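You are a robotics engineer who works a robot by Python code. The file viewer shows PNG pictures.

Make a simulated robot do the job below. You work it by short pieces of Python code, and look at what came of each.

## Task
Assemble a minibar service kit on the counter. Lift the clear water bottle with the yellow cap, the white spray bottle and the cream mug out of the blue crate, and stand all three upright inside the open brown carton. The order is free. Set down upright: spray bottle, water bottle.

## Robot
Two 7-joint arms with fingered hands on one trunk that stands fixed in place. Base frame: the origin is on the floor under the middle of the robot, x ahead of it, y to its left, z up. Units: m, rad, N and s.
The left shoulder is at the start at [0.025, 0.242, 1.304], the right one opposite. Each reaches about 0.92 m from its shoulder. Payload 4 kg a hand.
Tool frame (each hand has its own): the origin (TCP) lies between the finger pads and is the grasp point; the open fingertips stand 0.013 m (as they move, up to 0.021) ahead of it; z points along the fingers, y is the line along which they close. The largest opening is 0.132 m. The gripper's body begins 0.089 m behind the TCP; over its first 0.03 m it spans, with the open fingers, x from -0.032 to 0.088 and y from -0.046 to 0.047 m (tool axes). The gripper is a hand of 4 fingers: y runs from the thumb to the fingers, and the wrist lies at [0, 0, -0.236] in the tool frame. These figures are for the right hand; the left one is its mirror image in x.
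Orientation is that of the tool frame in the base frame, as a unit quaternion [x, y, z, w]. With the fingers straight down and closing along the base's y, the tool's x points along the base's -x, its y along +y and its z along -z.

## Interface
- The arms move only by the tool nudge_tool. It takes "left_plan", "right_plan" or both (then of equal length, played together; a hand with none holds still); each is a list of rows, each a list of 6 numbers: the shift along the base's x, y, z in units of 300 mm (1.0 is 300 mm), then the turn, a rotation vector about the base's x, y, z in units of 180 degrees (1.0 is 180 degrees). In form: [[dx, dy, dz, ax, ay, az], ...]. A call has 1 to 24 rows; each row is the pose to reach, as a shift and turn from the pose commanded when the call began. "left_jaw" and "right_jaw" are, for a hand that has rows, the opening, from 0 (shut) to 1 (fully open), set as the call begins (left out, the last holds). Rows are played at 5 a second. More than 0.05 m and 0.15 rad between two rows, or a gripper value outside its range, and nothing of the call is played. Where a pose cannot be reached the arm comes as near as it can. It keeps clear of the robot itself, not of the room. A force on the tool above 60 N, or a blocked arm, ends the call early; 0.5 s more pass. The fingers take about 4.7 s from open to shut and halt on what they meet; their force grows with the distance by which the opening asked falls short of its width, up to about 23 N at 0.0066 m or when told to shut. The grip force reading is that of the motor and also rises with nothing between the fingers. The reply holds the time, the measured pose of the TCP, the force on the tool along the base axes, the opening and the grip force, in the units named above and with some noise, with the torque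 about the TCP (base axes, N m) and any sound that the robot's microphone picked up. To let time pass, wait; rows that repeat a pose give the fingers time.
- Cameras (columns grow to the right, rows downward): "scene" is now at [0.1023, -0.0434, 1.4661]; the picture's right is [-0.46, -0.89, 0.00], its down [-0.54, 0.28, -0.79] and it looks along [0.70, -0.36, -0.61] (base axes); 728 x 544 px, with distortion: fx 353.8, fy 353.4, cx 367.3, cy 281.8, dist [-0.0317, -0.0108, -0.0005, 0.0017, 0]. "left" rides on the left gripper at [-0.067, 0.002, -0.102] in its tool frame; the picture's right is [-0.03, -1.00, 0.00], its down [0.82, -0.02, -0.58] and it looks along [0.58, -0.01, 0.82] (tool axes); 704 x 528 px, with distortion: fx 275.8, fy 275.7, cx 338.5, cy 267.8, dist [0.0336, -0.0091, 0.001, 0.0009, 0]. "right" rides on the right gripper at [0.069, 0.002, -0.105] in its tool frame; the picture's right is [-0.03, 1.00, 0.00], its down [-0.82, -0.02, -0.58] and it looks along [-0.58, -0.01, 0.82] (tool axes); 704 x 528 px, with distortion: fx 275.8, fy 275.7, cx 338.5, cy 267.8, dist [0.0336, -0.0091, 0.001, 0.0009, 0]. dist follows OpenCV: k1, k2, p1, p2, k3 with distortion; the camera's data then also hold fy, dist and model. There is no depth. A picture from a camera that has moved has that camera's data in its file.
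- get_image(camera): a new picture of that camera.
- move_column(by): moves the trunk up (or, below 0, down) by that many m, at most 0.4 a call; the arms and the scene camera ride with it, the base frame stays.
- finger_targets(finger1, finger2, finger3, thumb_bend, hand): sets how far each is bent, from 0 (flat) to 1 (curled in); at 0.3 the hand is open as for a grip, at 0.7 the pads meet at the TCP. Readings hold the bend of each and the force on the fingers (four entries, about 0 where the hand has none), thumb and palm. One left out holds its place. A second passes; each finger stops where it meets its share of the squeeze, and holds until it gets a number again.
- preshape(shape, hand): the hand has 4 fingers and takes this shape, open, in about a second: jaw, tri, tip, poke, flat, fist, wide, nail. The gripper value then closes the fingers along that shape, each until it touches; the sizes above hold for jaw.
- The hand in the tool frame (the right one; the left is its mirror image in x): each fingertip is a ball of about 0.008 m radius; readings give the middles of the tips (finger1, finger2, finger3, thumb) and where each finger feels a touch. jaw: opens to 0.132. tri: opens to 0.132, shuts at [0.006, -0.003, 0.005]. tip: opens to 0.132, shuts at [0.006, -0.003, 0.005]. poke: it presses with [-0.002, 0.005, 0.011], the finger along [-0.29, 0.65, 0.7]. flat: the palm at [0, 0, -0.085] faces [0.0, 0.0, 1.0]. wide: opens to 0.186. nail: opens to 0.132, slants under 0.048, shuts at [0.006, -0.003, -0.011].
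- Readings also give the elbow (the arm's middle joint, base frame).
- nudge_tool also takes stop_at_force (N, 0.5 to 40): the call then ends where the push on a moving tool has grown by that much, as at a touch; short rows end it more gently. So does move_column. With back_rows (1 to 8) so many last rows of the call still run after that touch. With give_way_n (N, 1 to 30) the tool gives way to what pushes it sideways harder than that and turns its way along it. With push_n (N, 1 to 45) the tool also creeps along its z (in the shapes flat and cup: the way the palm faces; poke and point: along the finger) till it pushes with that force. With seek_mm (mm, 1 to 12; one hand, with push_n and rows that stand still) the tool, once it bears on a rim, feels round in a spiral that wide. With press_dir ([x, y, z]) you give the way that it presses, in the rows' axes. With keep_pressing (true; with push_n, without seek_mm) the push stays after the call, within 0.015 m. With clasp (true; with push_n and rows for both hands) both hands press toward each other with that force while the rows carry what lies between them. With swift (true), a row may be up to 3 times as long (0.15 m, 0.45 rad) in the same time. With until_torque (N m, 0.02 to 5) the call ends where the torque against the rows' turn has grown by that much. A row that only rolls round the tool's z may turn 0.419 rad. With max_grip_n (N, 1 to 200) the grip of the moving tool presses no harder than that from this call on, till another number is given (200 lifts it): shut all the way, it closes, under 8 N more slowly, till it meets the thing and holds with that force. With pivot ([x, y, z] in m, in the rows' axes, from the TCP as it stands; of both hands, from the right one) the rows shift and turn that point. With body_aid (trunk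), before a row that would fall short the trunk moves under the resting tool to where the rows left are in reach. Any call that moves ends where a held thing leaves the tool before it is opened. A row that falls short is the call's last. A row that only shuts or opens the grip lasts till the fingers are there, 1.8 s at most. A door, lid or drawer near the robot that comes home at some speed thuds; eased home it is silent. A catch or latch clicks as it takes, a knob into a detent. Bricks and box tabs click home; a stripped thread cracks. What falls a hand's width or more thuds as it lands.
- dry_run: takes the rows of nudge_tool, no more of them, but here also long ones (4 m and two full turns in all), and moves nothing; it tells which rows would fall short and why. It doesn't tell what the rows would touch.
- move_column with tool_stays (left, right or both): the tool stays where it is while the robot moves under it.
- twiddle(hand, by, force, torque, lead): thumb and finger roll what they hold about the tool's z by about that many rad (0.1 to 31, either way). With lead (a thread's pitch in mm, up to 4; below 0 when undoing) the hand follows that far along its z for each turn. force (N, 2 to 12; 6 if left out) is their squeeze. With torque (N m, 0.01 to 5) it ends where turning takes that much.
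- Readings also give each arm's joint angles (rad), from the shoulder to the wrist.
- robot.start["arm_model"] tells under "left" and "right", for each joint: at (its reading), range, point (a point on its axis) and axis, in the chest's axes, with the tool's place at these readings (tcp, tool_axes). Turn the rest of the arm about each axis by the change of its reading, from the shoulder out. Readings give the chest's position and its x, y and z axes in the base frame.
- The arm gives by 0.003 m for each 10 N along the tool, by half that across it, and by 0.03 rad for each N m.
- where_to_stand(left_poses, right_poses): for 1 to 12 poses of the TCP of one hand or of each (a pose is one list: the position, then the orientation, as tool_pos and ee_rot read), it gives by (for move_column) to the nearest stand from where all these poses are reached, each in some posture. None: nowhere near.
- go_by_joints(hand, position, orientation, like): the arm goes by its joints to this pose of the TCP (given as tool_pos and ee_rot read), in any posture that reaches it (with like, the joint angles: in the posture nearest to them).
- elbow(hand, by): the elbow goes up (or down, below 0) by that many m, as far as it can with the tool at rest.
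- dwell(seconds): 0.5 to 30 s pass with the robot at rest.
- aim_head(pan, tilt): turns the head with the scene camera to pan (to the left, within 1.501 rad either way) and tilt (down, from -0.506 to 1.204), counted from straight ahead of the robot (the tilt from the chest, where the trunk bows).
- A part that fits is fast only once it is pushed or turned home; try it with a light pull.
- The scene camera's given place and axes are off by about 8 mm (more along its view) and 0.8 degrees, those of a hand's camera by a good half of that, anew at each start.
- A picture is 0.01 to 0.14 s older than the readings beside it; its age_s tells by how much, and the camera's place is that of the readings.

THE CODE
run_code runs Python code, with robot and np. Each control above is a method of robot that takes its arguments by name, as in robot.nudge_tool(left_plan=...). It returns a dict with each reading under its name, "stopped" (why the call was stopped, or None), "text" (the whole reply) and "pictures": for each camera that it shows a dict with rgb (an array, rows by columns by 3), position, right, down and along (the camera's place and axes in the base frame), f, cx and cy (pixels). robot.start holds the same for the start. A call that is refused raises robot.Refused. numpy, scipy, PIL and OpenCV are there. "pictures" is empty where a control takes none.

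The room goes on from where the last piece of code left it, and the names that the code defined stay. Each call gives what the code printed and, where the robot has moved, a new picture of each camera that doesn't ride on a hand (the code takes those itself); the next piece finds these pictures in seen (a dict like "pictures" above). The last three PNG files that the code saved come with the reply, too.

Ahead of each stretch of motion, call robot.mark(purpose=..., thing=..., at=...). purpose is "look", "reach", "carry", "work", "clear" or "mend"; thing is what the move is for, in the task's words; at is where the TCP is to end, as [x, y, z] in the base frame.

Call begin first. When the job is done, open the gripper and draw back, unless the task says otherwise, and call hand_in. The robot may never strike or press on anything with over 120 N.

Request:
begin()

```text
The code runs in /workdir/runs/start0.
time_s: 0.0
left_tool_pos: [0.3985, -0.0363, 1.1853]
left_ee_rot: [0.0, 1.0, 0.001, 0.0]
left_contact_force: [-1.4, 0.9, -0.8]
left_moment: [-0.01, 0.02, -0.02]
left_finger_gap: 0.1319
left_gripper_force: 0.2
left_shape: jaw
left_bend: [0.3, 0.3, 0.3, 0.3]
left_finger forces: [0.1, 0.0, 0.0, 0.1, 0.0, 0.0]
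left_fingertips: [[-0.0176, 0.074, 0.0053], [0.0185, 0.074, 0.0054], [0.0178, -0.0749, 0.0059], [-0.0177, -0.0738, 0.0049]]
left_joint angles: [1.634, 0.182, -1.276, 1.766, -1.466, 1.859, 0.037]
left_elbow: [0.3791, 0.2789, 1.3278]
right_tool_pos: [0.3933, -0.4878, 1.1199]
right_ee_rot: [0.0, 1.0, 0.0, 0.0]
right_contact_force: [0.3, 0.4, 1.0]
right_moment: [-0.04, -0.03, -0.02]
right_finger_gap: 0.1318
right_gripper_force: 0.1
right_shape: jaw
right_bend: [0.3, 0.3, 0.3, 0.3]
right_finger forces: [0.0, 0.1, 0.0, 0.0, 0.0, 0.0]
right_fingertips: [[0.018, 0.0741, 0.0051], [-0.0182, 0.0742, 0.0051], [-0.0181, -0.0744, 0.0048], [0.0171, -0.0732, 0.0054]]
right_joint angles: [-0.208, 1.901, 0.136, 1.904, -1.297, 1.375, 1.937]
right_elbow: [0.0818, -0.5774, 1.412]
trunk travel left (down, up): [-0.53, 0.226]
chest position: [0.0052, 0.0004, 1.3029]
chest axes: [[0.9998, 0.0, -0.0199], [0.0, 1.0, 0.0001], [0.0199, -0.0001, 0.9998]]
head pan, tilt: [-0.475, 0.656]
at 0 s; pictures: scene
```

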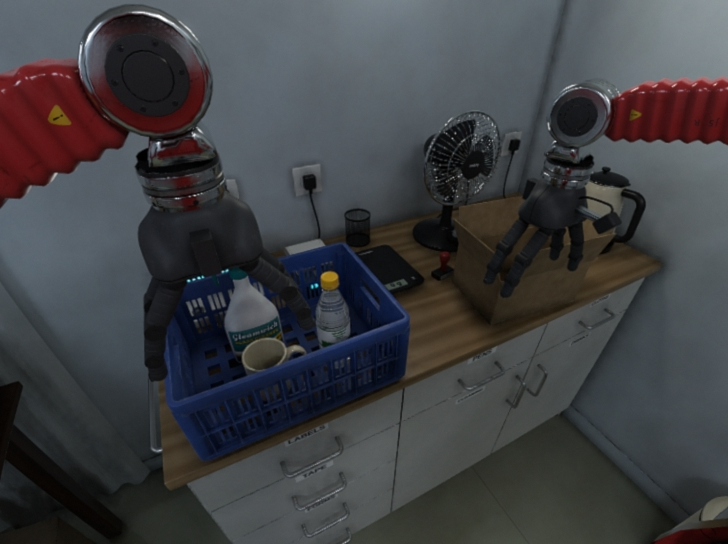

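```python
from PIL import Image
import json, pickle
print(robot.start.keys())
print(robot.start['arm_model'])
P={}
for c in ['scene','left','right']:
    r=robot.get_image(camera=c)
    p=r['pictures'][c]; P[c]=p
    print(c,{k:v for k,v in p.items() if k!='rgb'})
    im=Image.fromarray(p['rgb']); im=im.resize((im.width*2,im.height*2),Image.LANCZOS); im.save(f'{c}0.png')
```

```text
dict_keys(['stopped', 'text', 'time_s', 'left_tool_pos', 'left_ee_rot', 'left_contact_force', 'left_moment', 'left_finger_gap', 'left_gripper_force', 'left_shape', 'left_bend', 'left_finger forces', 'left_fingertips', 'left_joint angles', 'left_elbow', 'right_tool_pos', 'right_ee_rot', 'right_contact_force', 'right_moment', 'right_finger_gap', 'right_gripper_force', 'right_shape', 'right_bend', 'right_finger forces', 'right_fingertips', 'right_joint angles', 'right_elbow', 'trunk travel left (down, up)', 'chest position', 'chest axes', 'head pan, tilt', 'pictures', 'arm_model'])
{'left': {'at': [1.6338, 0.18134, -1.27549, 1.76697, -1.46573, 1.85895, 0.03683], 'range': [[-1.15192, 2.96706], [-0.40143, 2.56563], [-2.56563, 2.56563], [0.03491, 2.51327], [-2.86234, 2.86234], [-2.00713, 2.00713], [-3.00197, 3.00197]], 'point': [[0.019, 0.1705, 0.0015], [0.019, 0.2425, 0.0015], [0.1232, 0.2616, 0.0081], [0.3709, 0.2772, 0.0329], [0.3972, 0.1769, 0.0663], [0.3882, -0.0357, 0.1292], [0.3893, -0.0357, 0.0742]], 'axis': [[0.0, -1.0, 0.0001], [-0.0637, 0.0001, 0.998], [-0.9816, -0.1803, -0.0626], [0.1133, -0.2864, -0.9514], [0.0406, 0.9581, -0.2836], [0.9991, -0.0365, 0.0198], [-0.0198, 0.0001, 0.9998]], 'slides': [False, False, False, False, False, False, False], 'tcp': [0.3929, -0.0357, -0.1071], 'tool_axes': [[-0.9998, -0.0003, -0.0198], [-0.0002, 1.0, -0.0001], [0.0198, -0.0001, -0.9998]]}, 'right':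 {'at': [-0.207, 1.89979, 0.13683, 1.90363, -1.29591, 1.37549, 1.93662], 'range': [[-1.15192, 2.96706], [-0.40143, 2.56563], [-2.56563, 2.56563], [0.03491, 2.51327], [-2.86234, 2.86234], [-2.00713, 2.00713], [-3.00197, 3.00197]], 'point': [[0.019, -0.1703, 0.0015], [0.019, -0.2423, 0.0015], [0.0261, -0.3427, 0.0351], [0.0732, -0.5756, 0.111], [0.1812, -0.5661, 0.1011], [0.3853, -0.4882, 0.0621], [0.3864, -0.4882, 0.0071]], 'axis': [[0.0, -1.0, 0.0001], [-0.9788, 0.0, 0.2048], [0.0662, -0.9463, 0.3164], [0.0585, 0.3202, 0.9456], [0.9198, 0.3509, -0.1757], [-0.3576, 0.9338, -0.0071], [0.0199, 0.0001, -0.9998]], 'slides': [False, False, False, False, False, False, False], 'tcp': [0.3901, -0.4882, -0.1742], 'tool_axes': [[-0.9998, 0.0001, -0.0199], [0.0001, 1.0, 0.0001], [0.0199, 0.0001, -0.9998]]}}
scene {'position': array([ 0.1023, -0.0434,  1.4661]), 'right': array([-4.574e-01, -8.893e-01,  3.000e-04]), 'down': array([-0.5437,  0.2794, -0.7914]), 'along': array([ 0.7037, -0.3621, -0.6113]), 'f': 353.8, 'cx': 367.3, 'cy': 281.8, 'fy': 353.4, 'dist': array([-0.0317, -0.0108, -0.0005,  0.0017,  0.    ]), 'model': 'radial', 'age_s': 0.026}
left {'position': array([ 0.4648, -0.034 ,  1.2891]), 'right': array([ 2.560e-02, -9.997e-01, -5.000e-04]), 'down': array([-0.8159, -0.0213,  0.5777]), 'along': array([-0.5775, -0.0144, -0.8163]), 'f': 275.8, 'cx': 338.5, 'cy': 267.8, 'fy': 275.7, 'dist': array([ 0.0336, -0.0091,  0.001 ,  0.0009,  0.    ]), 'model': 'radial', 'age_s': 0.032}
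right {'position': array([ 0.3224, -0.4853,  1.2251]), 'right': array([2.380e-02, 9.997e-01, 3.000e-04]), 'down': array([ 0.8157, -0.0195,  0.5782]), 'along': array([ 0.578 , -0.0135, -0.8159]), 'f': 275.8, 'cx': 338.5, 'cy': 267.8, 'fy': 275.7, 'dist': array([ 0.0336, -0.0091,  0.001 ,  0.0009,  0.    ]), 'model': 'radial', 'age_s': 0.036}
at 0 s; pictures: scene0.png, left0.png, right0.png
```

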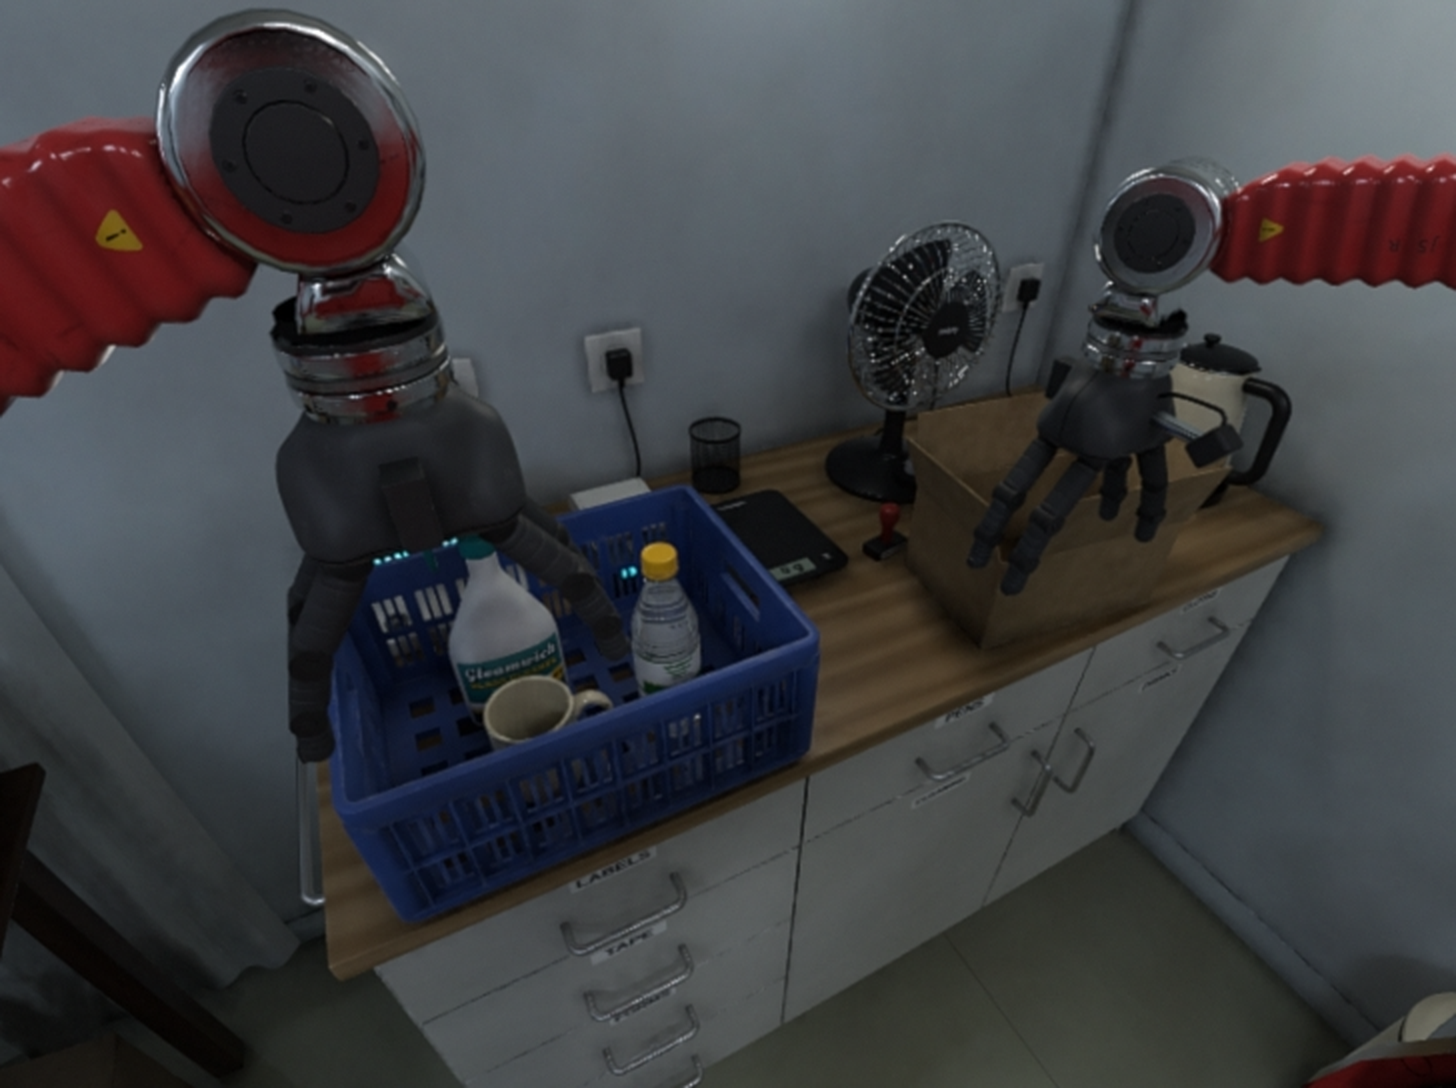

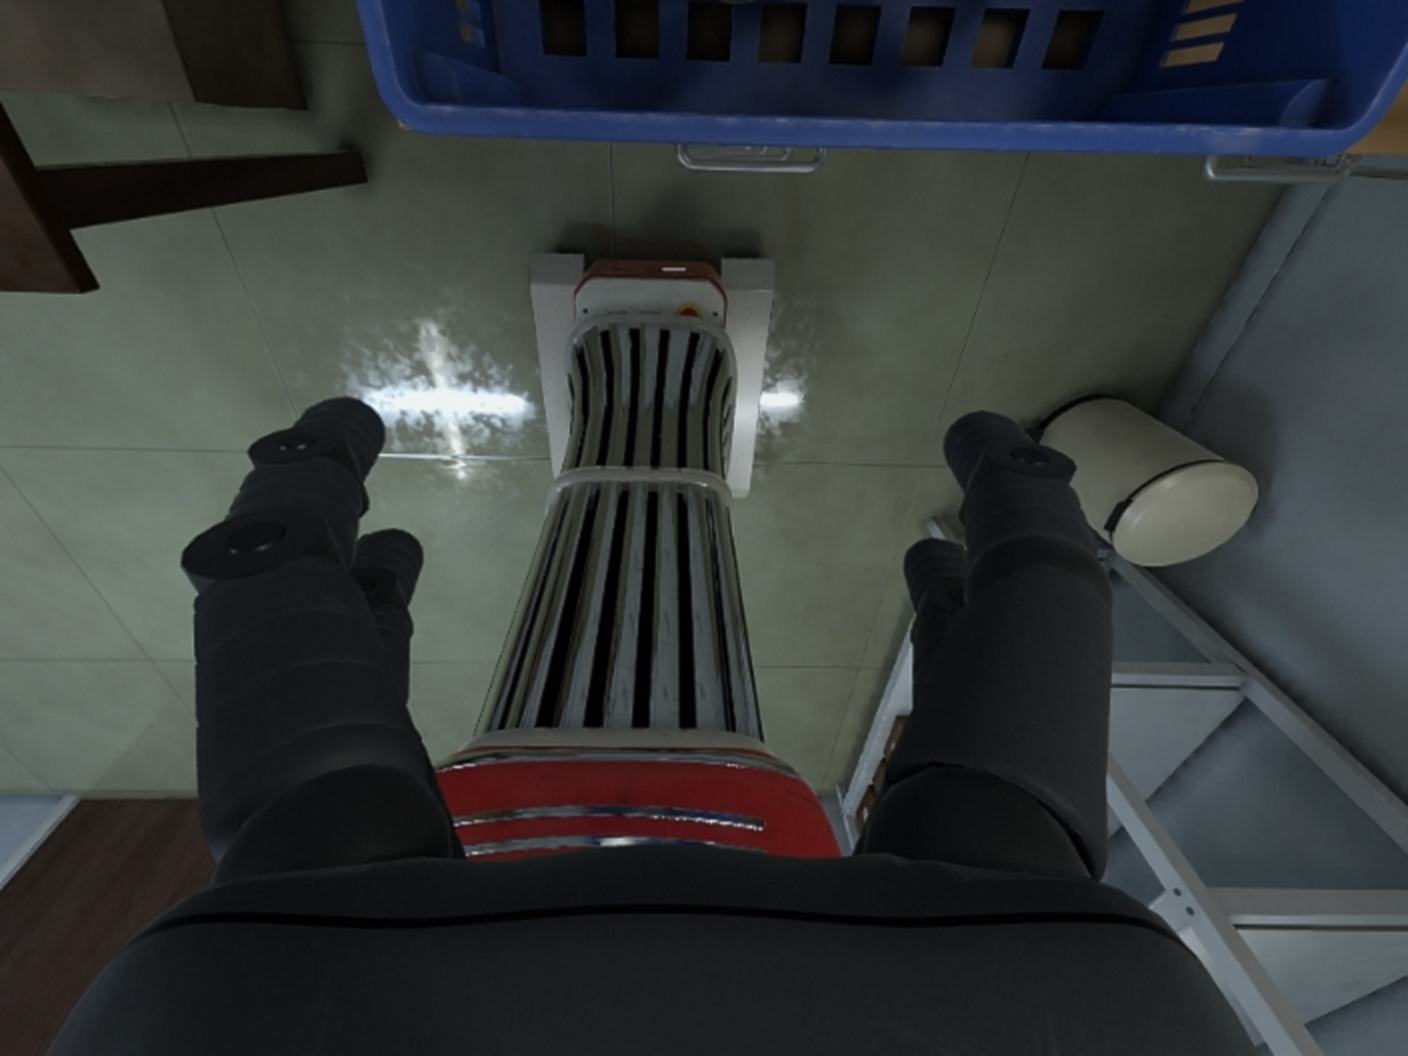

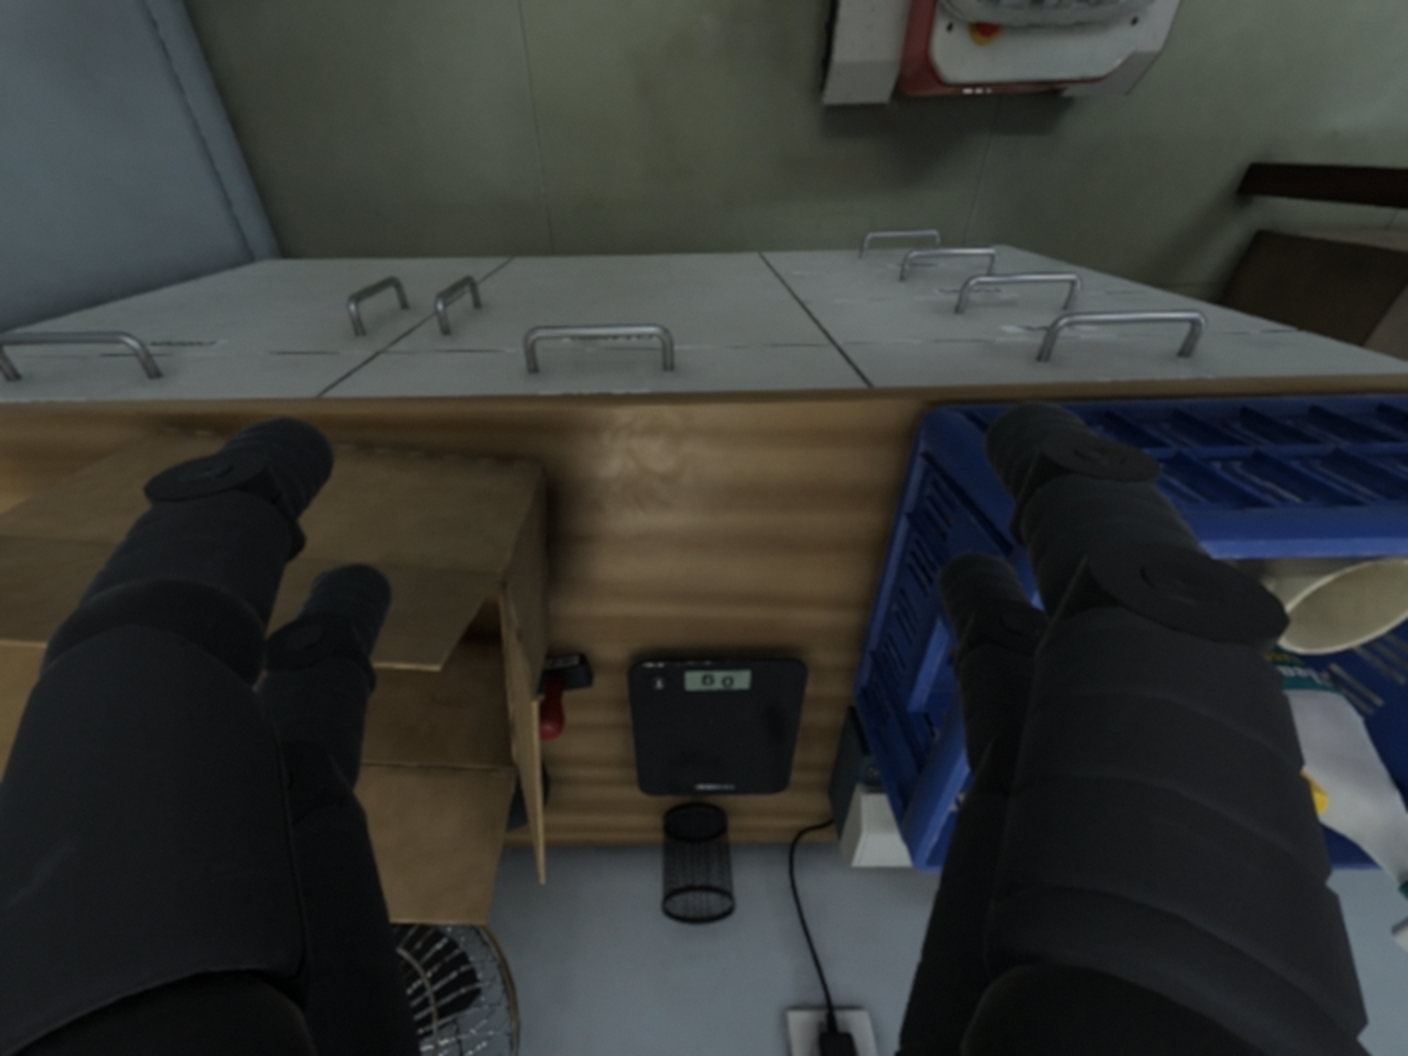

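```python
import cv2
from scipy.spatial.transform import Rotation as Rot
def Kof(p): return np.array([[p['f'],0,p['cx']],[0,p['fy'],p['cy']],[0,0,1.]])
def ray(p,uv):
    n=cv2.undistortPointsIter(np.array([[uv]],float),Kof(p),np.array(p['dist'],float),None,None,(cv2.TERM_CRITERIA_COUNT|cv2.TERM_CRITERIA_EPS,100,1e-9))[0,0]
    d=n[0]*np.array(p['right'])+n[1]*np.array(p['down'])+np.array(p['along'])
    return np.array(p['position'],float),d/np.linalg.norm(d)
def proj(p,X):
    X=np.atleast_2d(np.array(X,float))-np.array(p['position'])
    c=np.stack([X@np.array(p['right']),X@np.array(p['down']),X@np.array(p['along'])],1)
    uv,_=cv2.projectPoints(c,np.zeros(3),np.zeros(3),Kof(p),np.array(p['dist'],float))
    return uv[:,0]
def tri(*obs):
    A=np.zeros((3,3));b=np.zeros(3);R=[]
    for p,uv in obs:
        o,d=ray(p,uv);M=np.eye(3)-np.outer(d,d);A+=M;b+=M@o;R.append((o,M))
    X=np.linalg.solve(A,b)
    return X.round(4),[round(float(np.linalg.norm(M@(X-o))),4) for o,M in R]
def atz(p,uv,z):
    o,d=ray(p,uv);return (o+d*(z-o[2])/d[2]).round(4)
def crop(p,box,name,s=5,gain=1.0,grid=20):
    from PIL import ImageDraw
    x0,y0,x1,y1=box
    a=p['rgb'][y0:y1,x0:x1].astype(float)
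    a=255*np.clip(a/255*gain,0,1)**0.8
    im=Image.fromarray(a.astype(np.uint8)).resize(((x1-x0)*s,(y1-y0)*s),Image.BICUBIC)
    d=ImageDraw.Draw(im)
    if grid:
        for x in range((x0//grid+1)*grid,x1,grid):
            X=(x-x0+.5)*s; d.line([(X,0),(X,8)],fill=(255,255,0)); d.text((X+2,8),str(x),fill=(255,255,0))
            for y in range((y0//grid+1)*grid,y1,grid):
                Y=(y-y0+.5)*s; d.line([(X-2,Y),(X+2,Y)],fill=(255,0,0)); d.line([(X,Y-2),(X,Y+2)],fill=(255,0,0))
        for y in range((y0//grid+1)*grid,y1,grid):
            Y=(y-y0+.5)*s; d.line([(0,Y),(8,Y)],fill=(255,255,0)); d.text((10,Y-5),str(y),fill=(255,255,0))
    im.save(name)
S0,R0,L0=P['scene'],P['right'],P['left']
crop(S0,(150,230,430,480),'a.png',5,1.5)
crop(S0,(400,150,680,360),'b.png',5,1.5)
crop(R0,(0,180,420,480),'c.png',4,1.5)
```

```text
at 0 s; pictures: a.png, b.png, c.png
```

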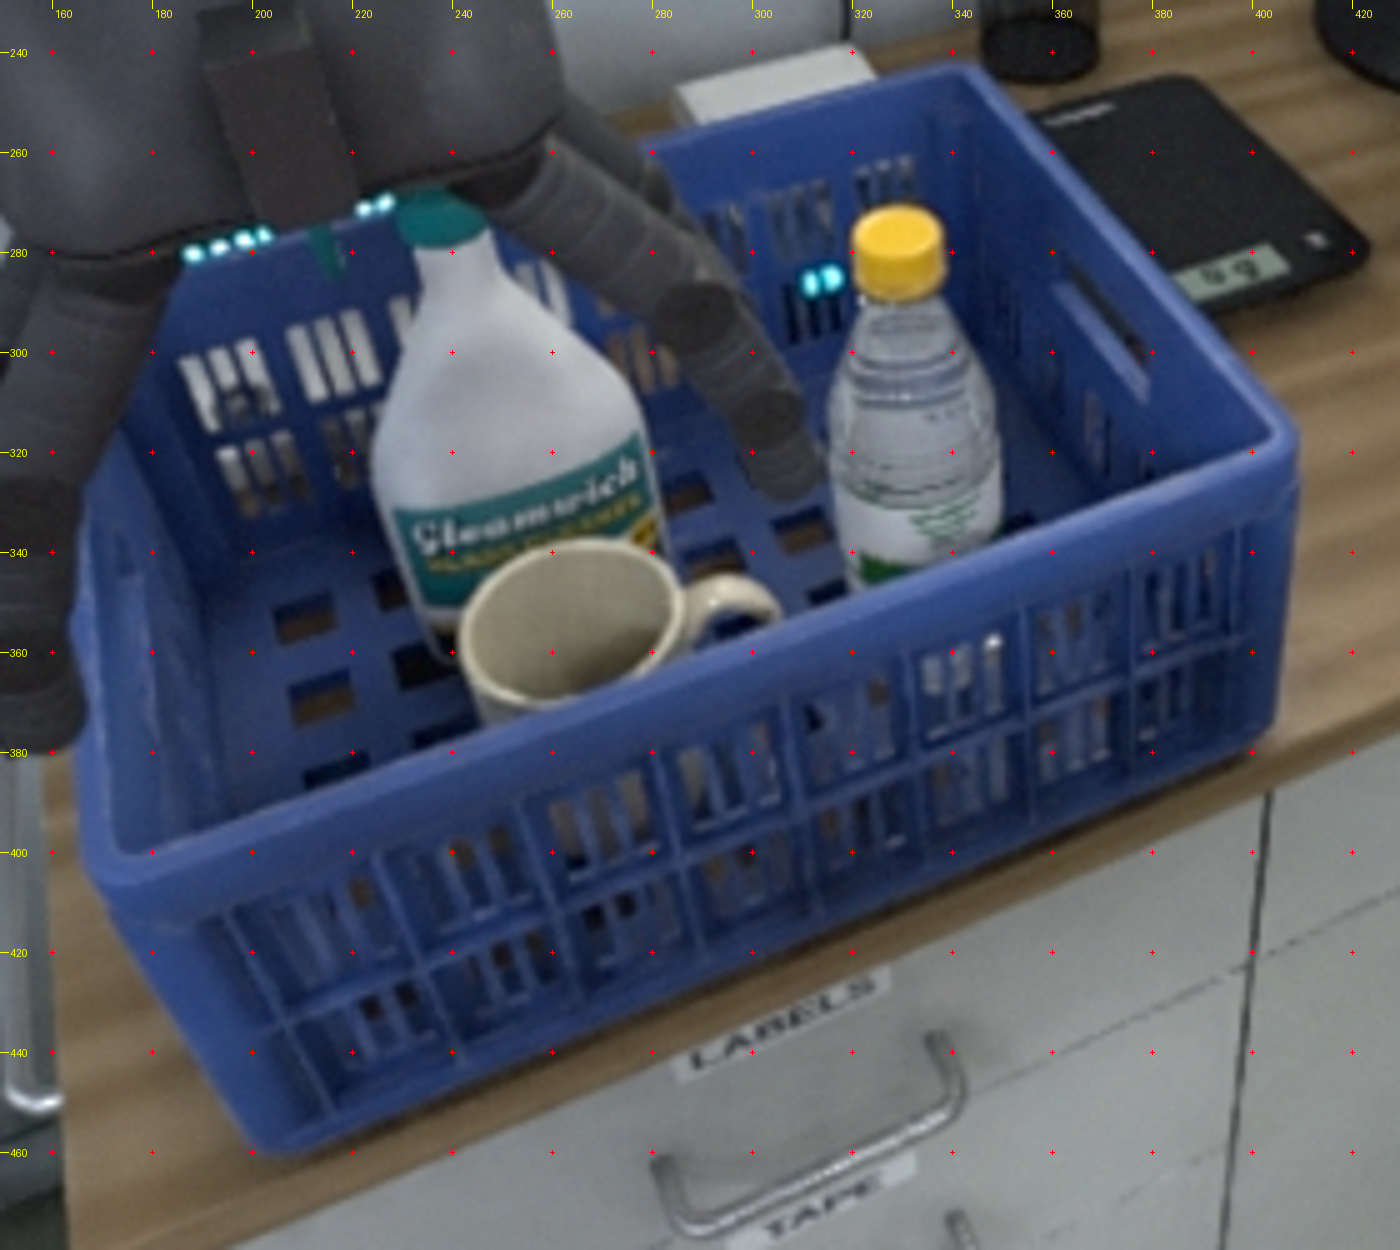

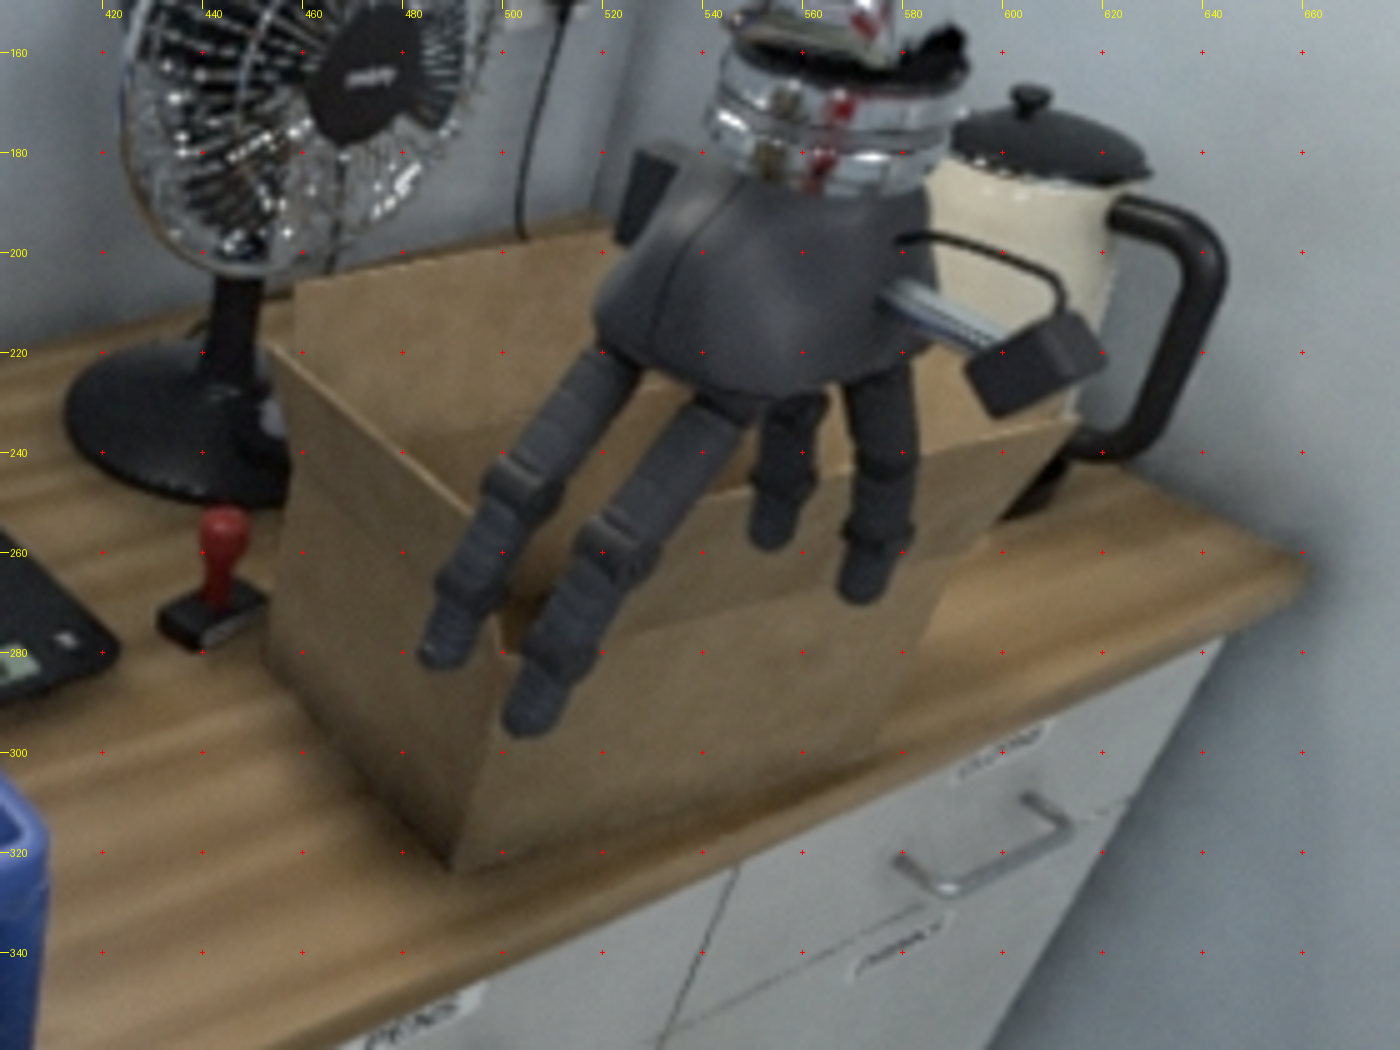

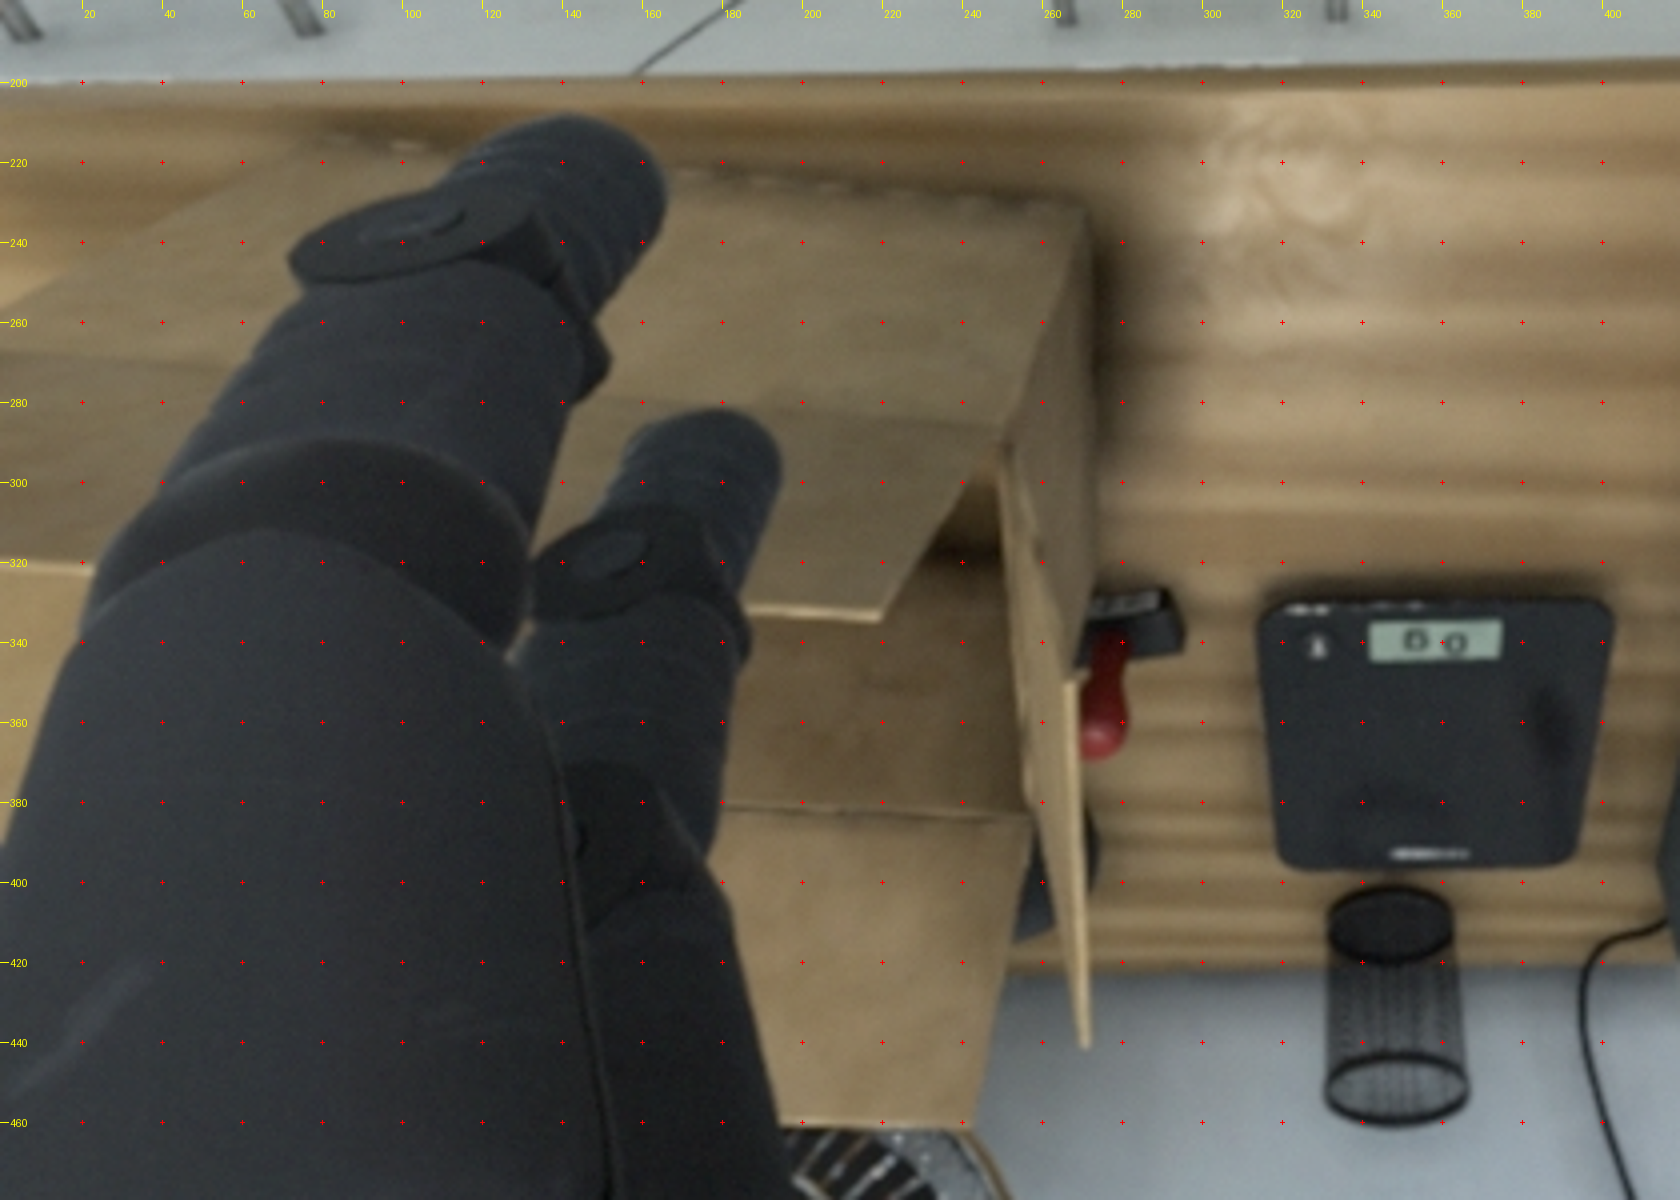

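```python
pairs={'carton bottom FL':((490,323),(271,231)),
'carton top FL':((500,280),(250,287)),
'left flap far tip':((453,218.5),(271,441)),
'back flap L tip':((458.5,206),(242,461)),
'scale btn':((412.5,277.5),(329,341)),
'scale logo':((365,252),(357,393)),
'stamp':((444.5,255),(274,363)),
'seam1':((403.5,388.5),(436,192.5)),
'seam2':((547,322.5),(158,197.5)),
'hdl L':((282,461.5),(592,176)),
'hdl R':((336.5,437),(522,179)),
}
for k,(a,b) in pairs.items(): print(k,tri((S0,a),(R0,b)))
crop(R0,(400,170,704,500),'c.png',4,1.5)
crop(L0,(150,0,704,120),'a.png',3,1.5)
```

```text
carton bottom FL (array([ 0.5105, -0.5877,  0.866 ]), [0.0016, 0.0016])
carton top FL (array([ 0.5153, -0.5866,  0.9917]), [0.0034, 0.0034])
left flap far tip (array([ 0.6874, -0.5757,  1.0692]), [0.0007, 0.0007])
back flap L tip (array([ 0.7189, -0.6155,  1.0788]), [0.0002, 0.0002])
scale btn (array([ 0.7415, -0.5134,  0.8755]), [0.0005, 0.0005])
scale logo (array([ 0.9223, -0.4573,  0.873 ]), [0.0002, 0.0002])
stamp (array([ 0.7316, -0.6067,  0.9285]), [0.0001, 0.0001])
seam1 (array([ 0.486 , -0.3334,  0.797 ]), [0.0029, 0.0029])
seam2 (array([ 0.4702, -0.7551,  0.8285]), [0.0008, 0.0008])
hdl L (array([ 0.4889, -0.044 ,  0.7277]), [0.0013, 0.0013])
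hdl R (array([ 0.4873, -0.1657,  0.7312]), [0.0004, 0.0004])
at 0 s; pictures: c.png, a.png
```

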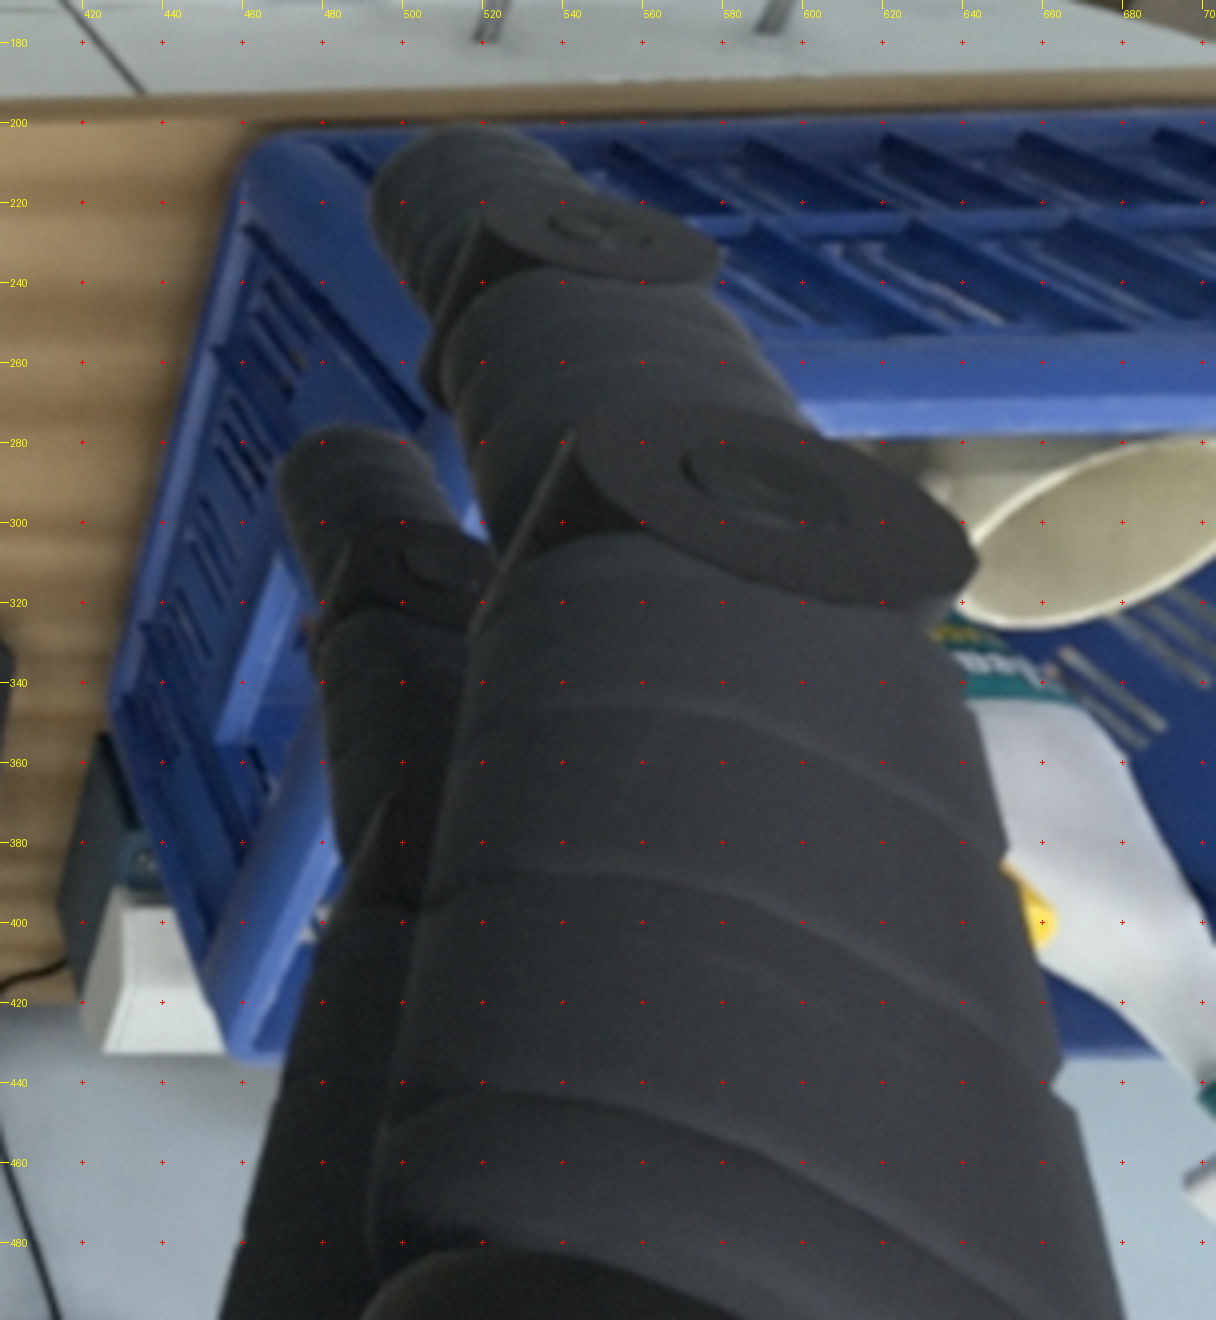

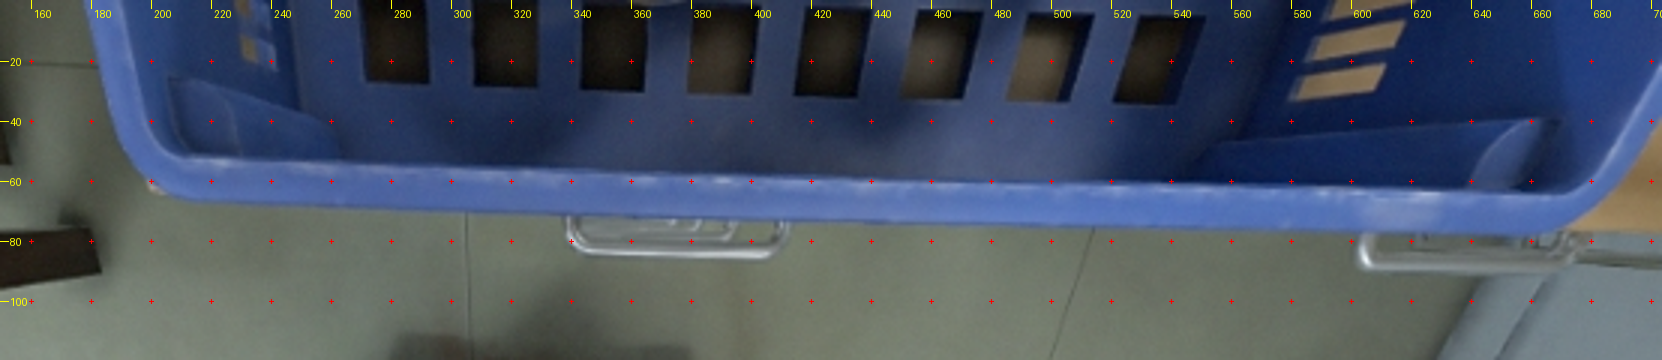

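```python
print('crate rim BR',tri((S0,(344,242.5)),(R0,(458,434))))
print('crate rim FR inner',tri((S0,(404,316)),(L0,(676,62))))
print('crate rim FL inner',tri((S0,(174,400)),(L0,(208,51))))
print('mug rim centre',tri((S0,(264,354.5)),(R0,(678,302))))
print('cap',tri((S0,(329,279)),(R0,(648,398))))
print('spray collar',tri((S0,(238,275)),(R0,(708,441))))
for z in (0.85,0.86):
    print(z,'counter edge',atz(S0,(165,487),z),atz(S0,(661,262),z),atz(R0,(400,201),z),atz(R0,(0,207),z))
    print(' carton',atz(S0,(490,323),z),atz(R0,(271,231),z),atz(S0,(452,280),z),atz(S0,(574,301),z),atz(R0,(80,213),z))
    print(' crate',atz(S0,(204,461),z),atz(S0,(403,377),z),atz(R0,(462,204),z),atz(R0,(426,346),z))
for z in (1.0,1.01):
    print(z,[atz(S0,u,z) for u in [(170,404),(408,316),(344,242)]],[atz(L0,u,z) for u in [(208,51),(676,62)]])
for z in (1.07,1.08):
    print(z,[atz(R0,u,z) for u in [(219,334),(0,321),(267,350),(271,441),(242,461)]],[atz(S0,u,z) for u in [(616,232),(541,251),(458.5,206),(520,194)]])
for z in (0.95,0.96,0.97):
    print(z,[atz(S0,u,z) for u in [(264,354.5),(241.5,358),(286,350),(305,353)]])
```

```text
crate rim BR (array([ 0.7619, -0.3212,  1.0312]), [0.0003, 0.0003])
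crate rim FR inner (array([ 0.4781, -0.3032,  1.0254]), [0.0126, 0.0126])
crate rim FL inner (array([0.4734, 0.0623, 1.0411]), [0.0043, 0.0043])
mug rim centre (array([ 0.5712, -0.0713,  0.963 ]), [0.0015, 0.0015])
cap (array([ 0.5758, -0.2111,  1.0847]), [0.0025, 0.0025])
spray collar (array([ 0.6838, -0.07  ,  1.0729]), [0.0003, 0.0003])
0.85 counter edge [0.4701 0.1444 0.85  ] [ 0.4786 -1.279   0.85  ] [ 0.474  -0.4016  0.85  ] [ 0.4711 -0.9655  0.85  ]
 carton [ 0.5233 -0.6025  0.85  ] [ 0.5171 -0.5925  0.85  ] [ 0.7079 -0.6284  0.85  ] [ 0.4824 -0.8633  0.85  ] [ 0.4825 -0.8601  0.85  ]
 crate [0.4872 0.0786 0.85  ] [ 0.4836 -0.3245  0.85  ] [ 0.481  -0.3134  0.85  ] [ 0.7906 -0.3154  0.85  ]
0.86 counter edge [0.4642 0.1413 0.86  ] [ 0.4725 -1.2589  0.86  ] [ 0.47   -0.4038  0.86  ] [ 0.4672 -0.9527  0.86  ]
 carton [ 0.5165 -0.5934  0.86  ] [ 0.5119 -0.5896  0.86  ] [ 0.6981 -0.6189  0.86  ] [ 0.4763 -0.8499  0.86  ] [ 0.4782 -0.8501  0.86  ]
 crate [0.481  0.0767 0.86  ] [ 0.4774 -0.32    0.86  ] [ 0.4768 -0.318   0.86  ] [ 0.7781 -0.3199  0.86  ]
1.0 [array([0.5065, 0.0835, 1.    ]), array([ 0.5078, -0.3397,  1.    ]), array([ 0.8121, -0.3424,  1.    ])] [array([0.4742, 0.073 , 1.    ]), array([ 0.4753, -0.3107,  1.    ])]
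1.01 [array([0.4978, 0.0808, 1.01  ]), array([ 0.4991, -0.3334,  1.01  ]), array([ 0.7969, -0.336 ,  1.01  ])] [array([0.4738, 0.0693, 1.01  ]), array([ 0.4749, -0.3012,  1.01  ])]
1.07 [array([ 0.4966, -0.5878,  1.07  ]), array([ 0.476 , -0.7506,  1.07  ]), array([ 0.5182, -0.552 ,  1.07  ]), array([ 0.6873, -0.5758,  1.07  ]), array([ 0.742, -0.623,  1.07 ])] [array([ 0.4641, -0.8688,  1.07  ]), array([ 0.4864, -0.6472,  1.07  ]), array([ 0.7331, -0.6288,  1.07  ]), array([ 0.7167, -0.8275,  1.07  ])]
1.08 [array([ 0.4854, -0.5812,  1.08  ]), array([ 0.4661, -0.7335,  1.08  ]), array([ 0.5056, -0.5477,  1.08  ]), array([ 0.6637, -0.57  ,  1.08  ]), array([ 0.7149, -0.6141,  1.08  ])] [array([ 0.455, -0.848,  1.08 ]), array([ 0.4767, -0.6319,  1.08  ]), array([ 0.7172, -0.614 ,  1.08  ]), array([ 0.7012, -0.8077,  1.08  ])]
0.95 [array([ 0.5854, -0.072 ,  0.95  ]), array([ 0.5961, -0.0319,  0.95  ]), array([ 0.5774, -0.1127,  0.95  ]), array([ 0.5537, -0.1427,  0.95  ])]
0.96 [array([ 0.576 , -0.0715,  0.96  ]), array([ 0.5865, -0.0321,  0.96  ]), array([ 0.5682, -0.1113,  0.96  ]), array([ 0.545 , -0.1408,  0.96  ])]
0.97 [array([ 0.5667, -0.0709,  0.97  ]), array([ 0.577 , -0.0324,  0.97  ]), array([ 0.559, -0.11 ,  0.97 ]), array([ 0.5362, -0.1389,  0.97  ])]
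at 0 s; pictures: none, as the robot has not moved
```

```python
Rdown=Rot.from_quat([0,1,0,0])
def ori(yaw,tilt=0,tdir=None):
    # yaw (deg) about z of the down pose; tilt (deg): fingers lean toward azimuth tdir
    R=Rot.from_euler('z',yaw,degrees=True)*Rdown
    if tdir is None: tdir=yaw
    a=np.radians(tdir); ax=np.array([np.sin(a),-np.cos(a),0])
    return Rot.from_rotvec(ax*np.radians(tilt))*R
print(ori(0,30).apply([0,0,1]))
for nm,p,R in [('mug',[0.572,-0.071,0.94],ori(66)),('mug2',[0.572,-0.071,0.94],ori(-114)),('spray',[0.684,-0.07,1.08],ori(90)),('water',[0.576,-0.21,1.03],ori(0)),
   ('c left',[0.59,-0.66,0.93],ori(-8)),('c mid',[0.5885,-0.734,0.93],ori(-8)),('c mid hi',[0.5885,-0.734,1.03],ori(-8)),('c mid hi2',[0.5885,-0.734,1.28],ori(-8)),('c right',[0.58,-0.80,1.03],ori(-8)),('c right tilt',[0.58,-0.80,1.03],ori(-45,30)),('c right tilt hi',[0.58,-0.80,1.28],ori(-45,30))]:
    try:
        r=robot.where_to_stand(right_poses=[list(p)+list(R.as_quat())]); print(nm,r['text'])
    except Exception as e: print(nm,e)
```

```text
[ 0.5        0.        -0.8660254]
mug by: -0.2
mug2 by: -0.2
spray by: None
water by: -0.1
c left by: None
c mid by: None
c mid hi by: None
c mid hi2 by: None
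c right by: None
c right tilt by: None
c right tilt hi by: None
at 0 s; pictures: scene
```

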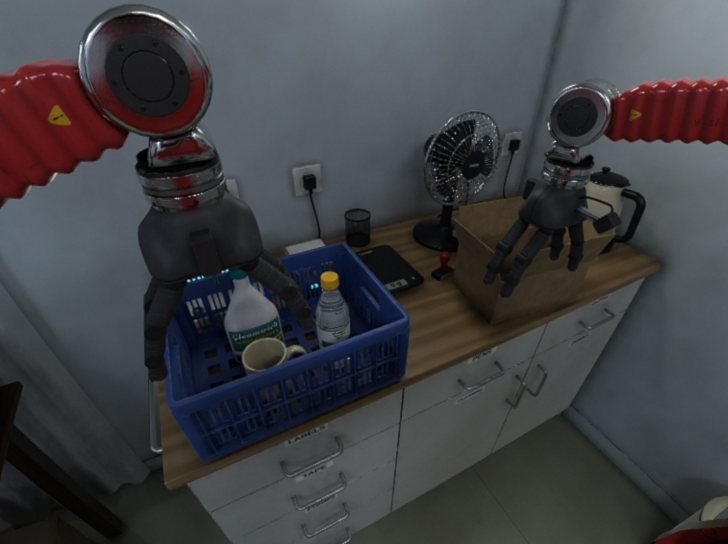

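```python
AM=robot.start['arm_model']
def fk(q,side='right',chest=None,full=False):
    m=AM[side]; at=np.array(m['at']); pts=np.array(m['point']); ax=np.array(m['axis'])
    R=np.eye(3); t=np.zeros(3); out=[]
    for i in range(7):
        out.append(R@pts[i]+t)
        Ri=Rot.from_rotvec(ax[i]/np.linalg.norm(ax[i])*(q[i]-at[i])).as_matrix()
        t=R@(pts[i]-Ri@pts[i])+t; R=R@Ri
    p=R@np.array(m['tcp'])+t; Rt=R@np.array(m['tool_axes']).T
    cp,cR=chest if chest is not None else CH
    if full: return cp+cR@p, cR@Rt, [cp+cR@o for o in out]
    return cp+cR@p, cR@Rt
CH=(np.array(robot.start['chest position']),np.array(robot.start['chest axes']).T)
print(fk(robot.start['right_joint angles'],full=True))
def wts(p,R):
    return robot.where_to_stand(right_poses=[list(p)+list(R.as_quat())])['text']
for z in (1.07,0.93,0.8,0.6):
    print(z,[(x,wts([x,-0.242,z],ori(0))) for x in (0.62,0.65,0.68,0.70,0.72,0.76,0.82)])
```

```text
(array([ 0.39156418, -0.4880835 ,  1.12053781]), array([[-9.99995485e-01, -9.11442825e-05, -1.06337271e-03],
       [-8.91720952e-05,  9.99998326e-01, -1.83374401e-03],
       [ 1.06353166e-03, -1.83564024e-03, -9.99993813e-01]]), [array([ 0.02422605, -0.16990015,  1.30400457]), array([ 0.02422604, -0.24190015,  1.30399737]), array([ 0.03205405, -0.34226189,  1.33754988]), array([ 0.08079134, -0.575076  ,  1.41267585]), array([ 0.18854617, -0.565551  ,  1.40041288]), array([ 0.39171883, -0.48762648,  1.3568856 ]), array([ 0.39166561, -0.48773285,  1.30187483])])
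1.07 [(0.62, 'by: 0.0'), (0.65, 'by: 0.0'), (0.68, 'by: None'), (0.7, 'by: None'), (0.72, 'by: None'), (0.76, 'by: None'), (0.82, 'by: None')]
0.93 [(0.62, 'by: -0.2'), (0.65, 'by: -0.3'), (0.68, 'by: -0.3'), (0.7, 'by: -0.3'), (0.72, 'by: None'), (0.76, 'by: None'), (0.82, 'by: None')]
0.8 [(0.62, 'by: -0.3'), (0.65, 'by: -0.4'), (0.68, 'by: -0.4'), (0.7, 'by: -0.4'), (0.72, 'by: -0.4'), (0.76, 'by: None'), (0.82, 'by: None')]
0.6 [(0.62, 'by: -0.4'), (0.65, 'by: -0.4'), (0.68, 'by: -0.5'), (0.7, 'by: -0.5'), (0.72, 'by: -0.5'), (0.76, 'by: -0.5'), (0.82, 'by: None')]
at 0 s; pictures: scene
```

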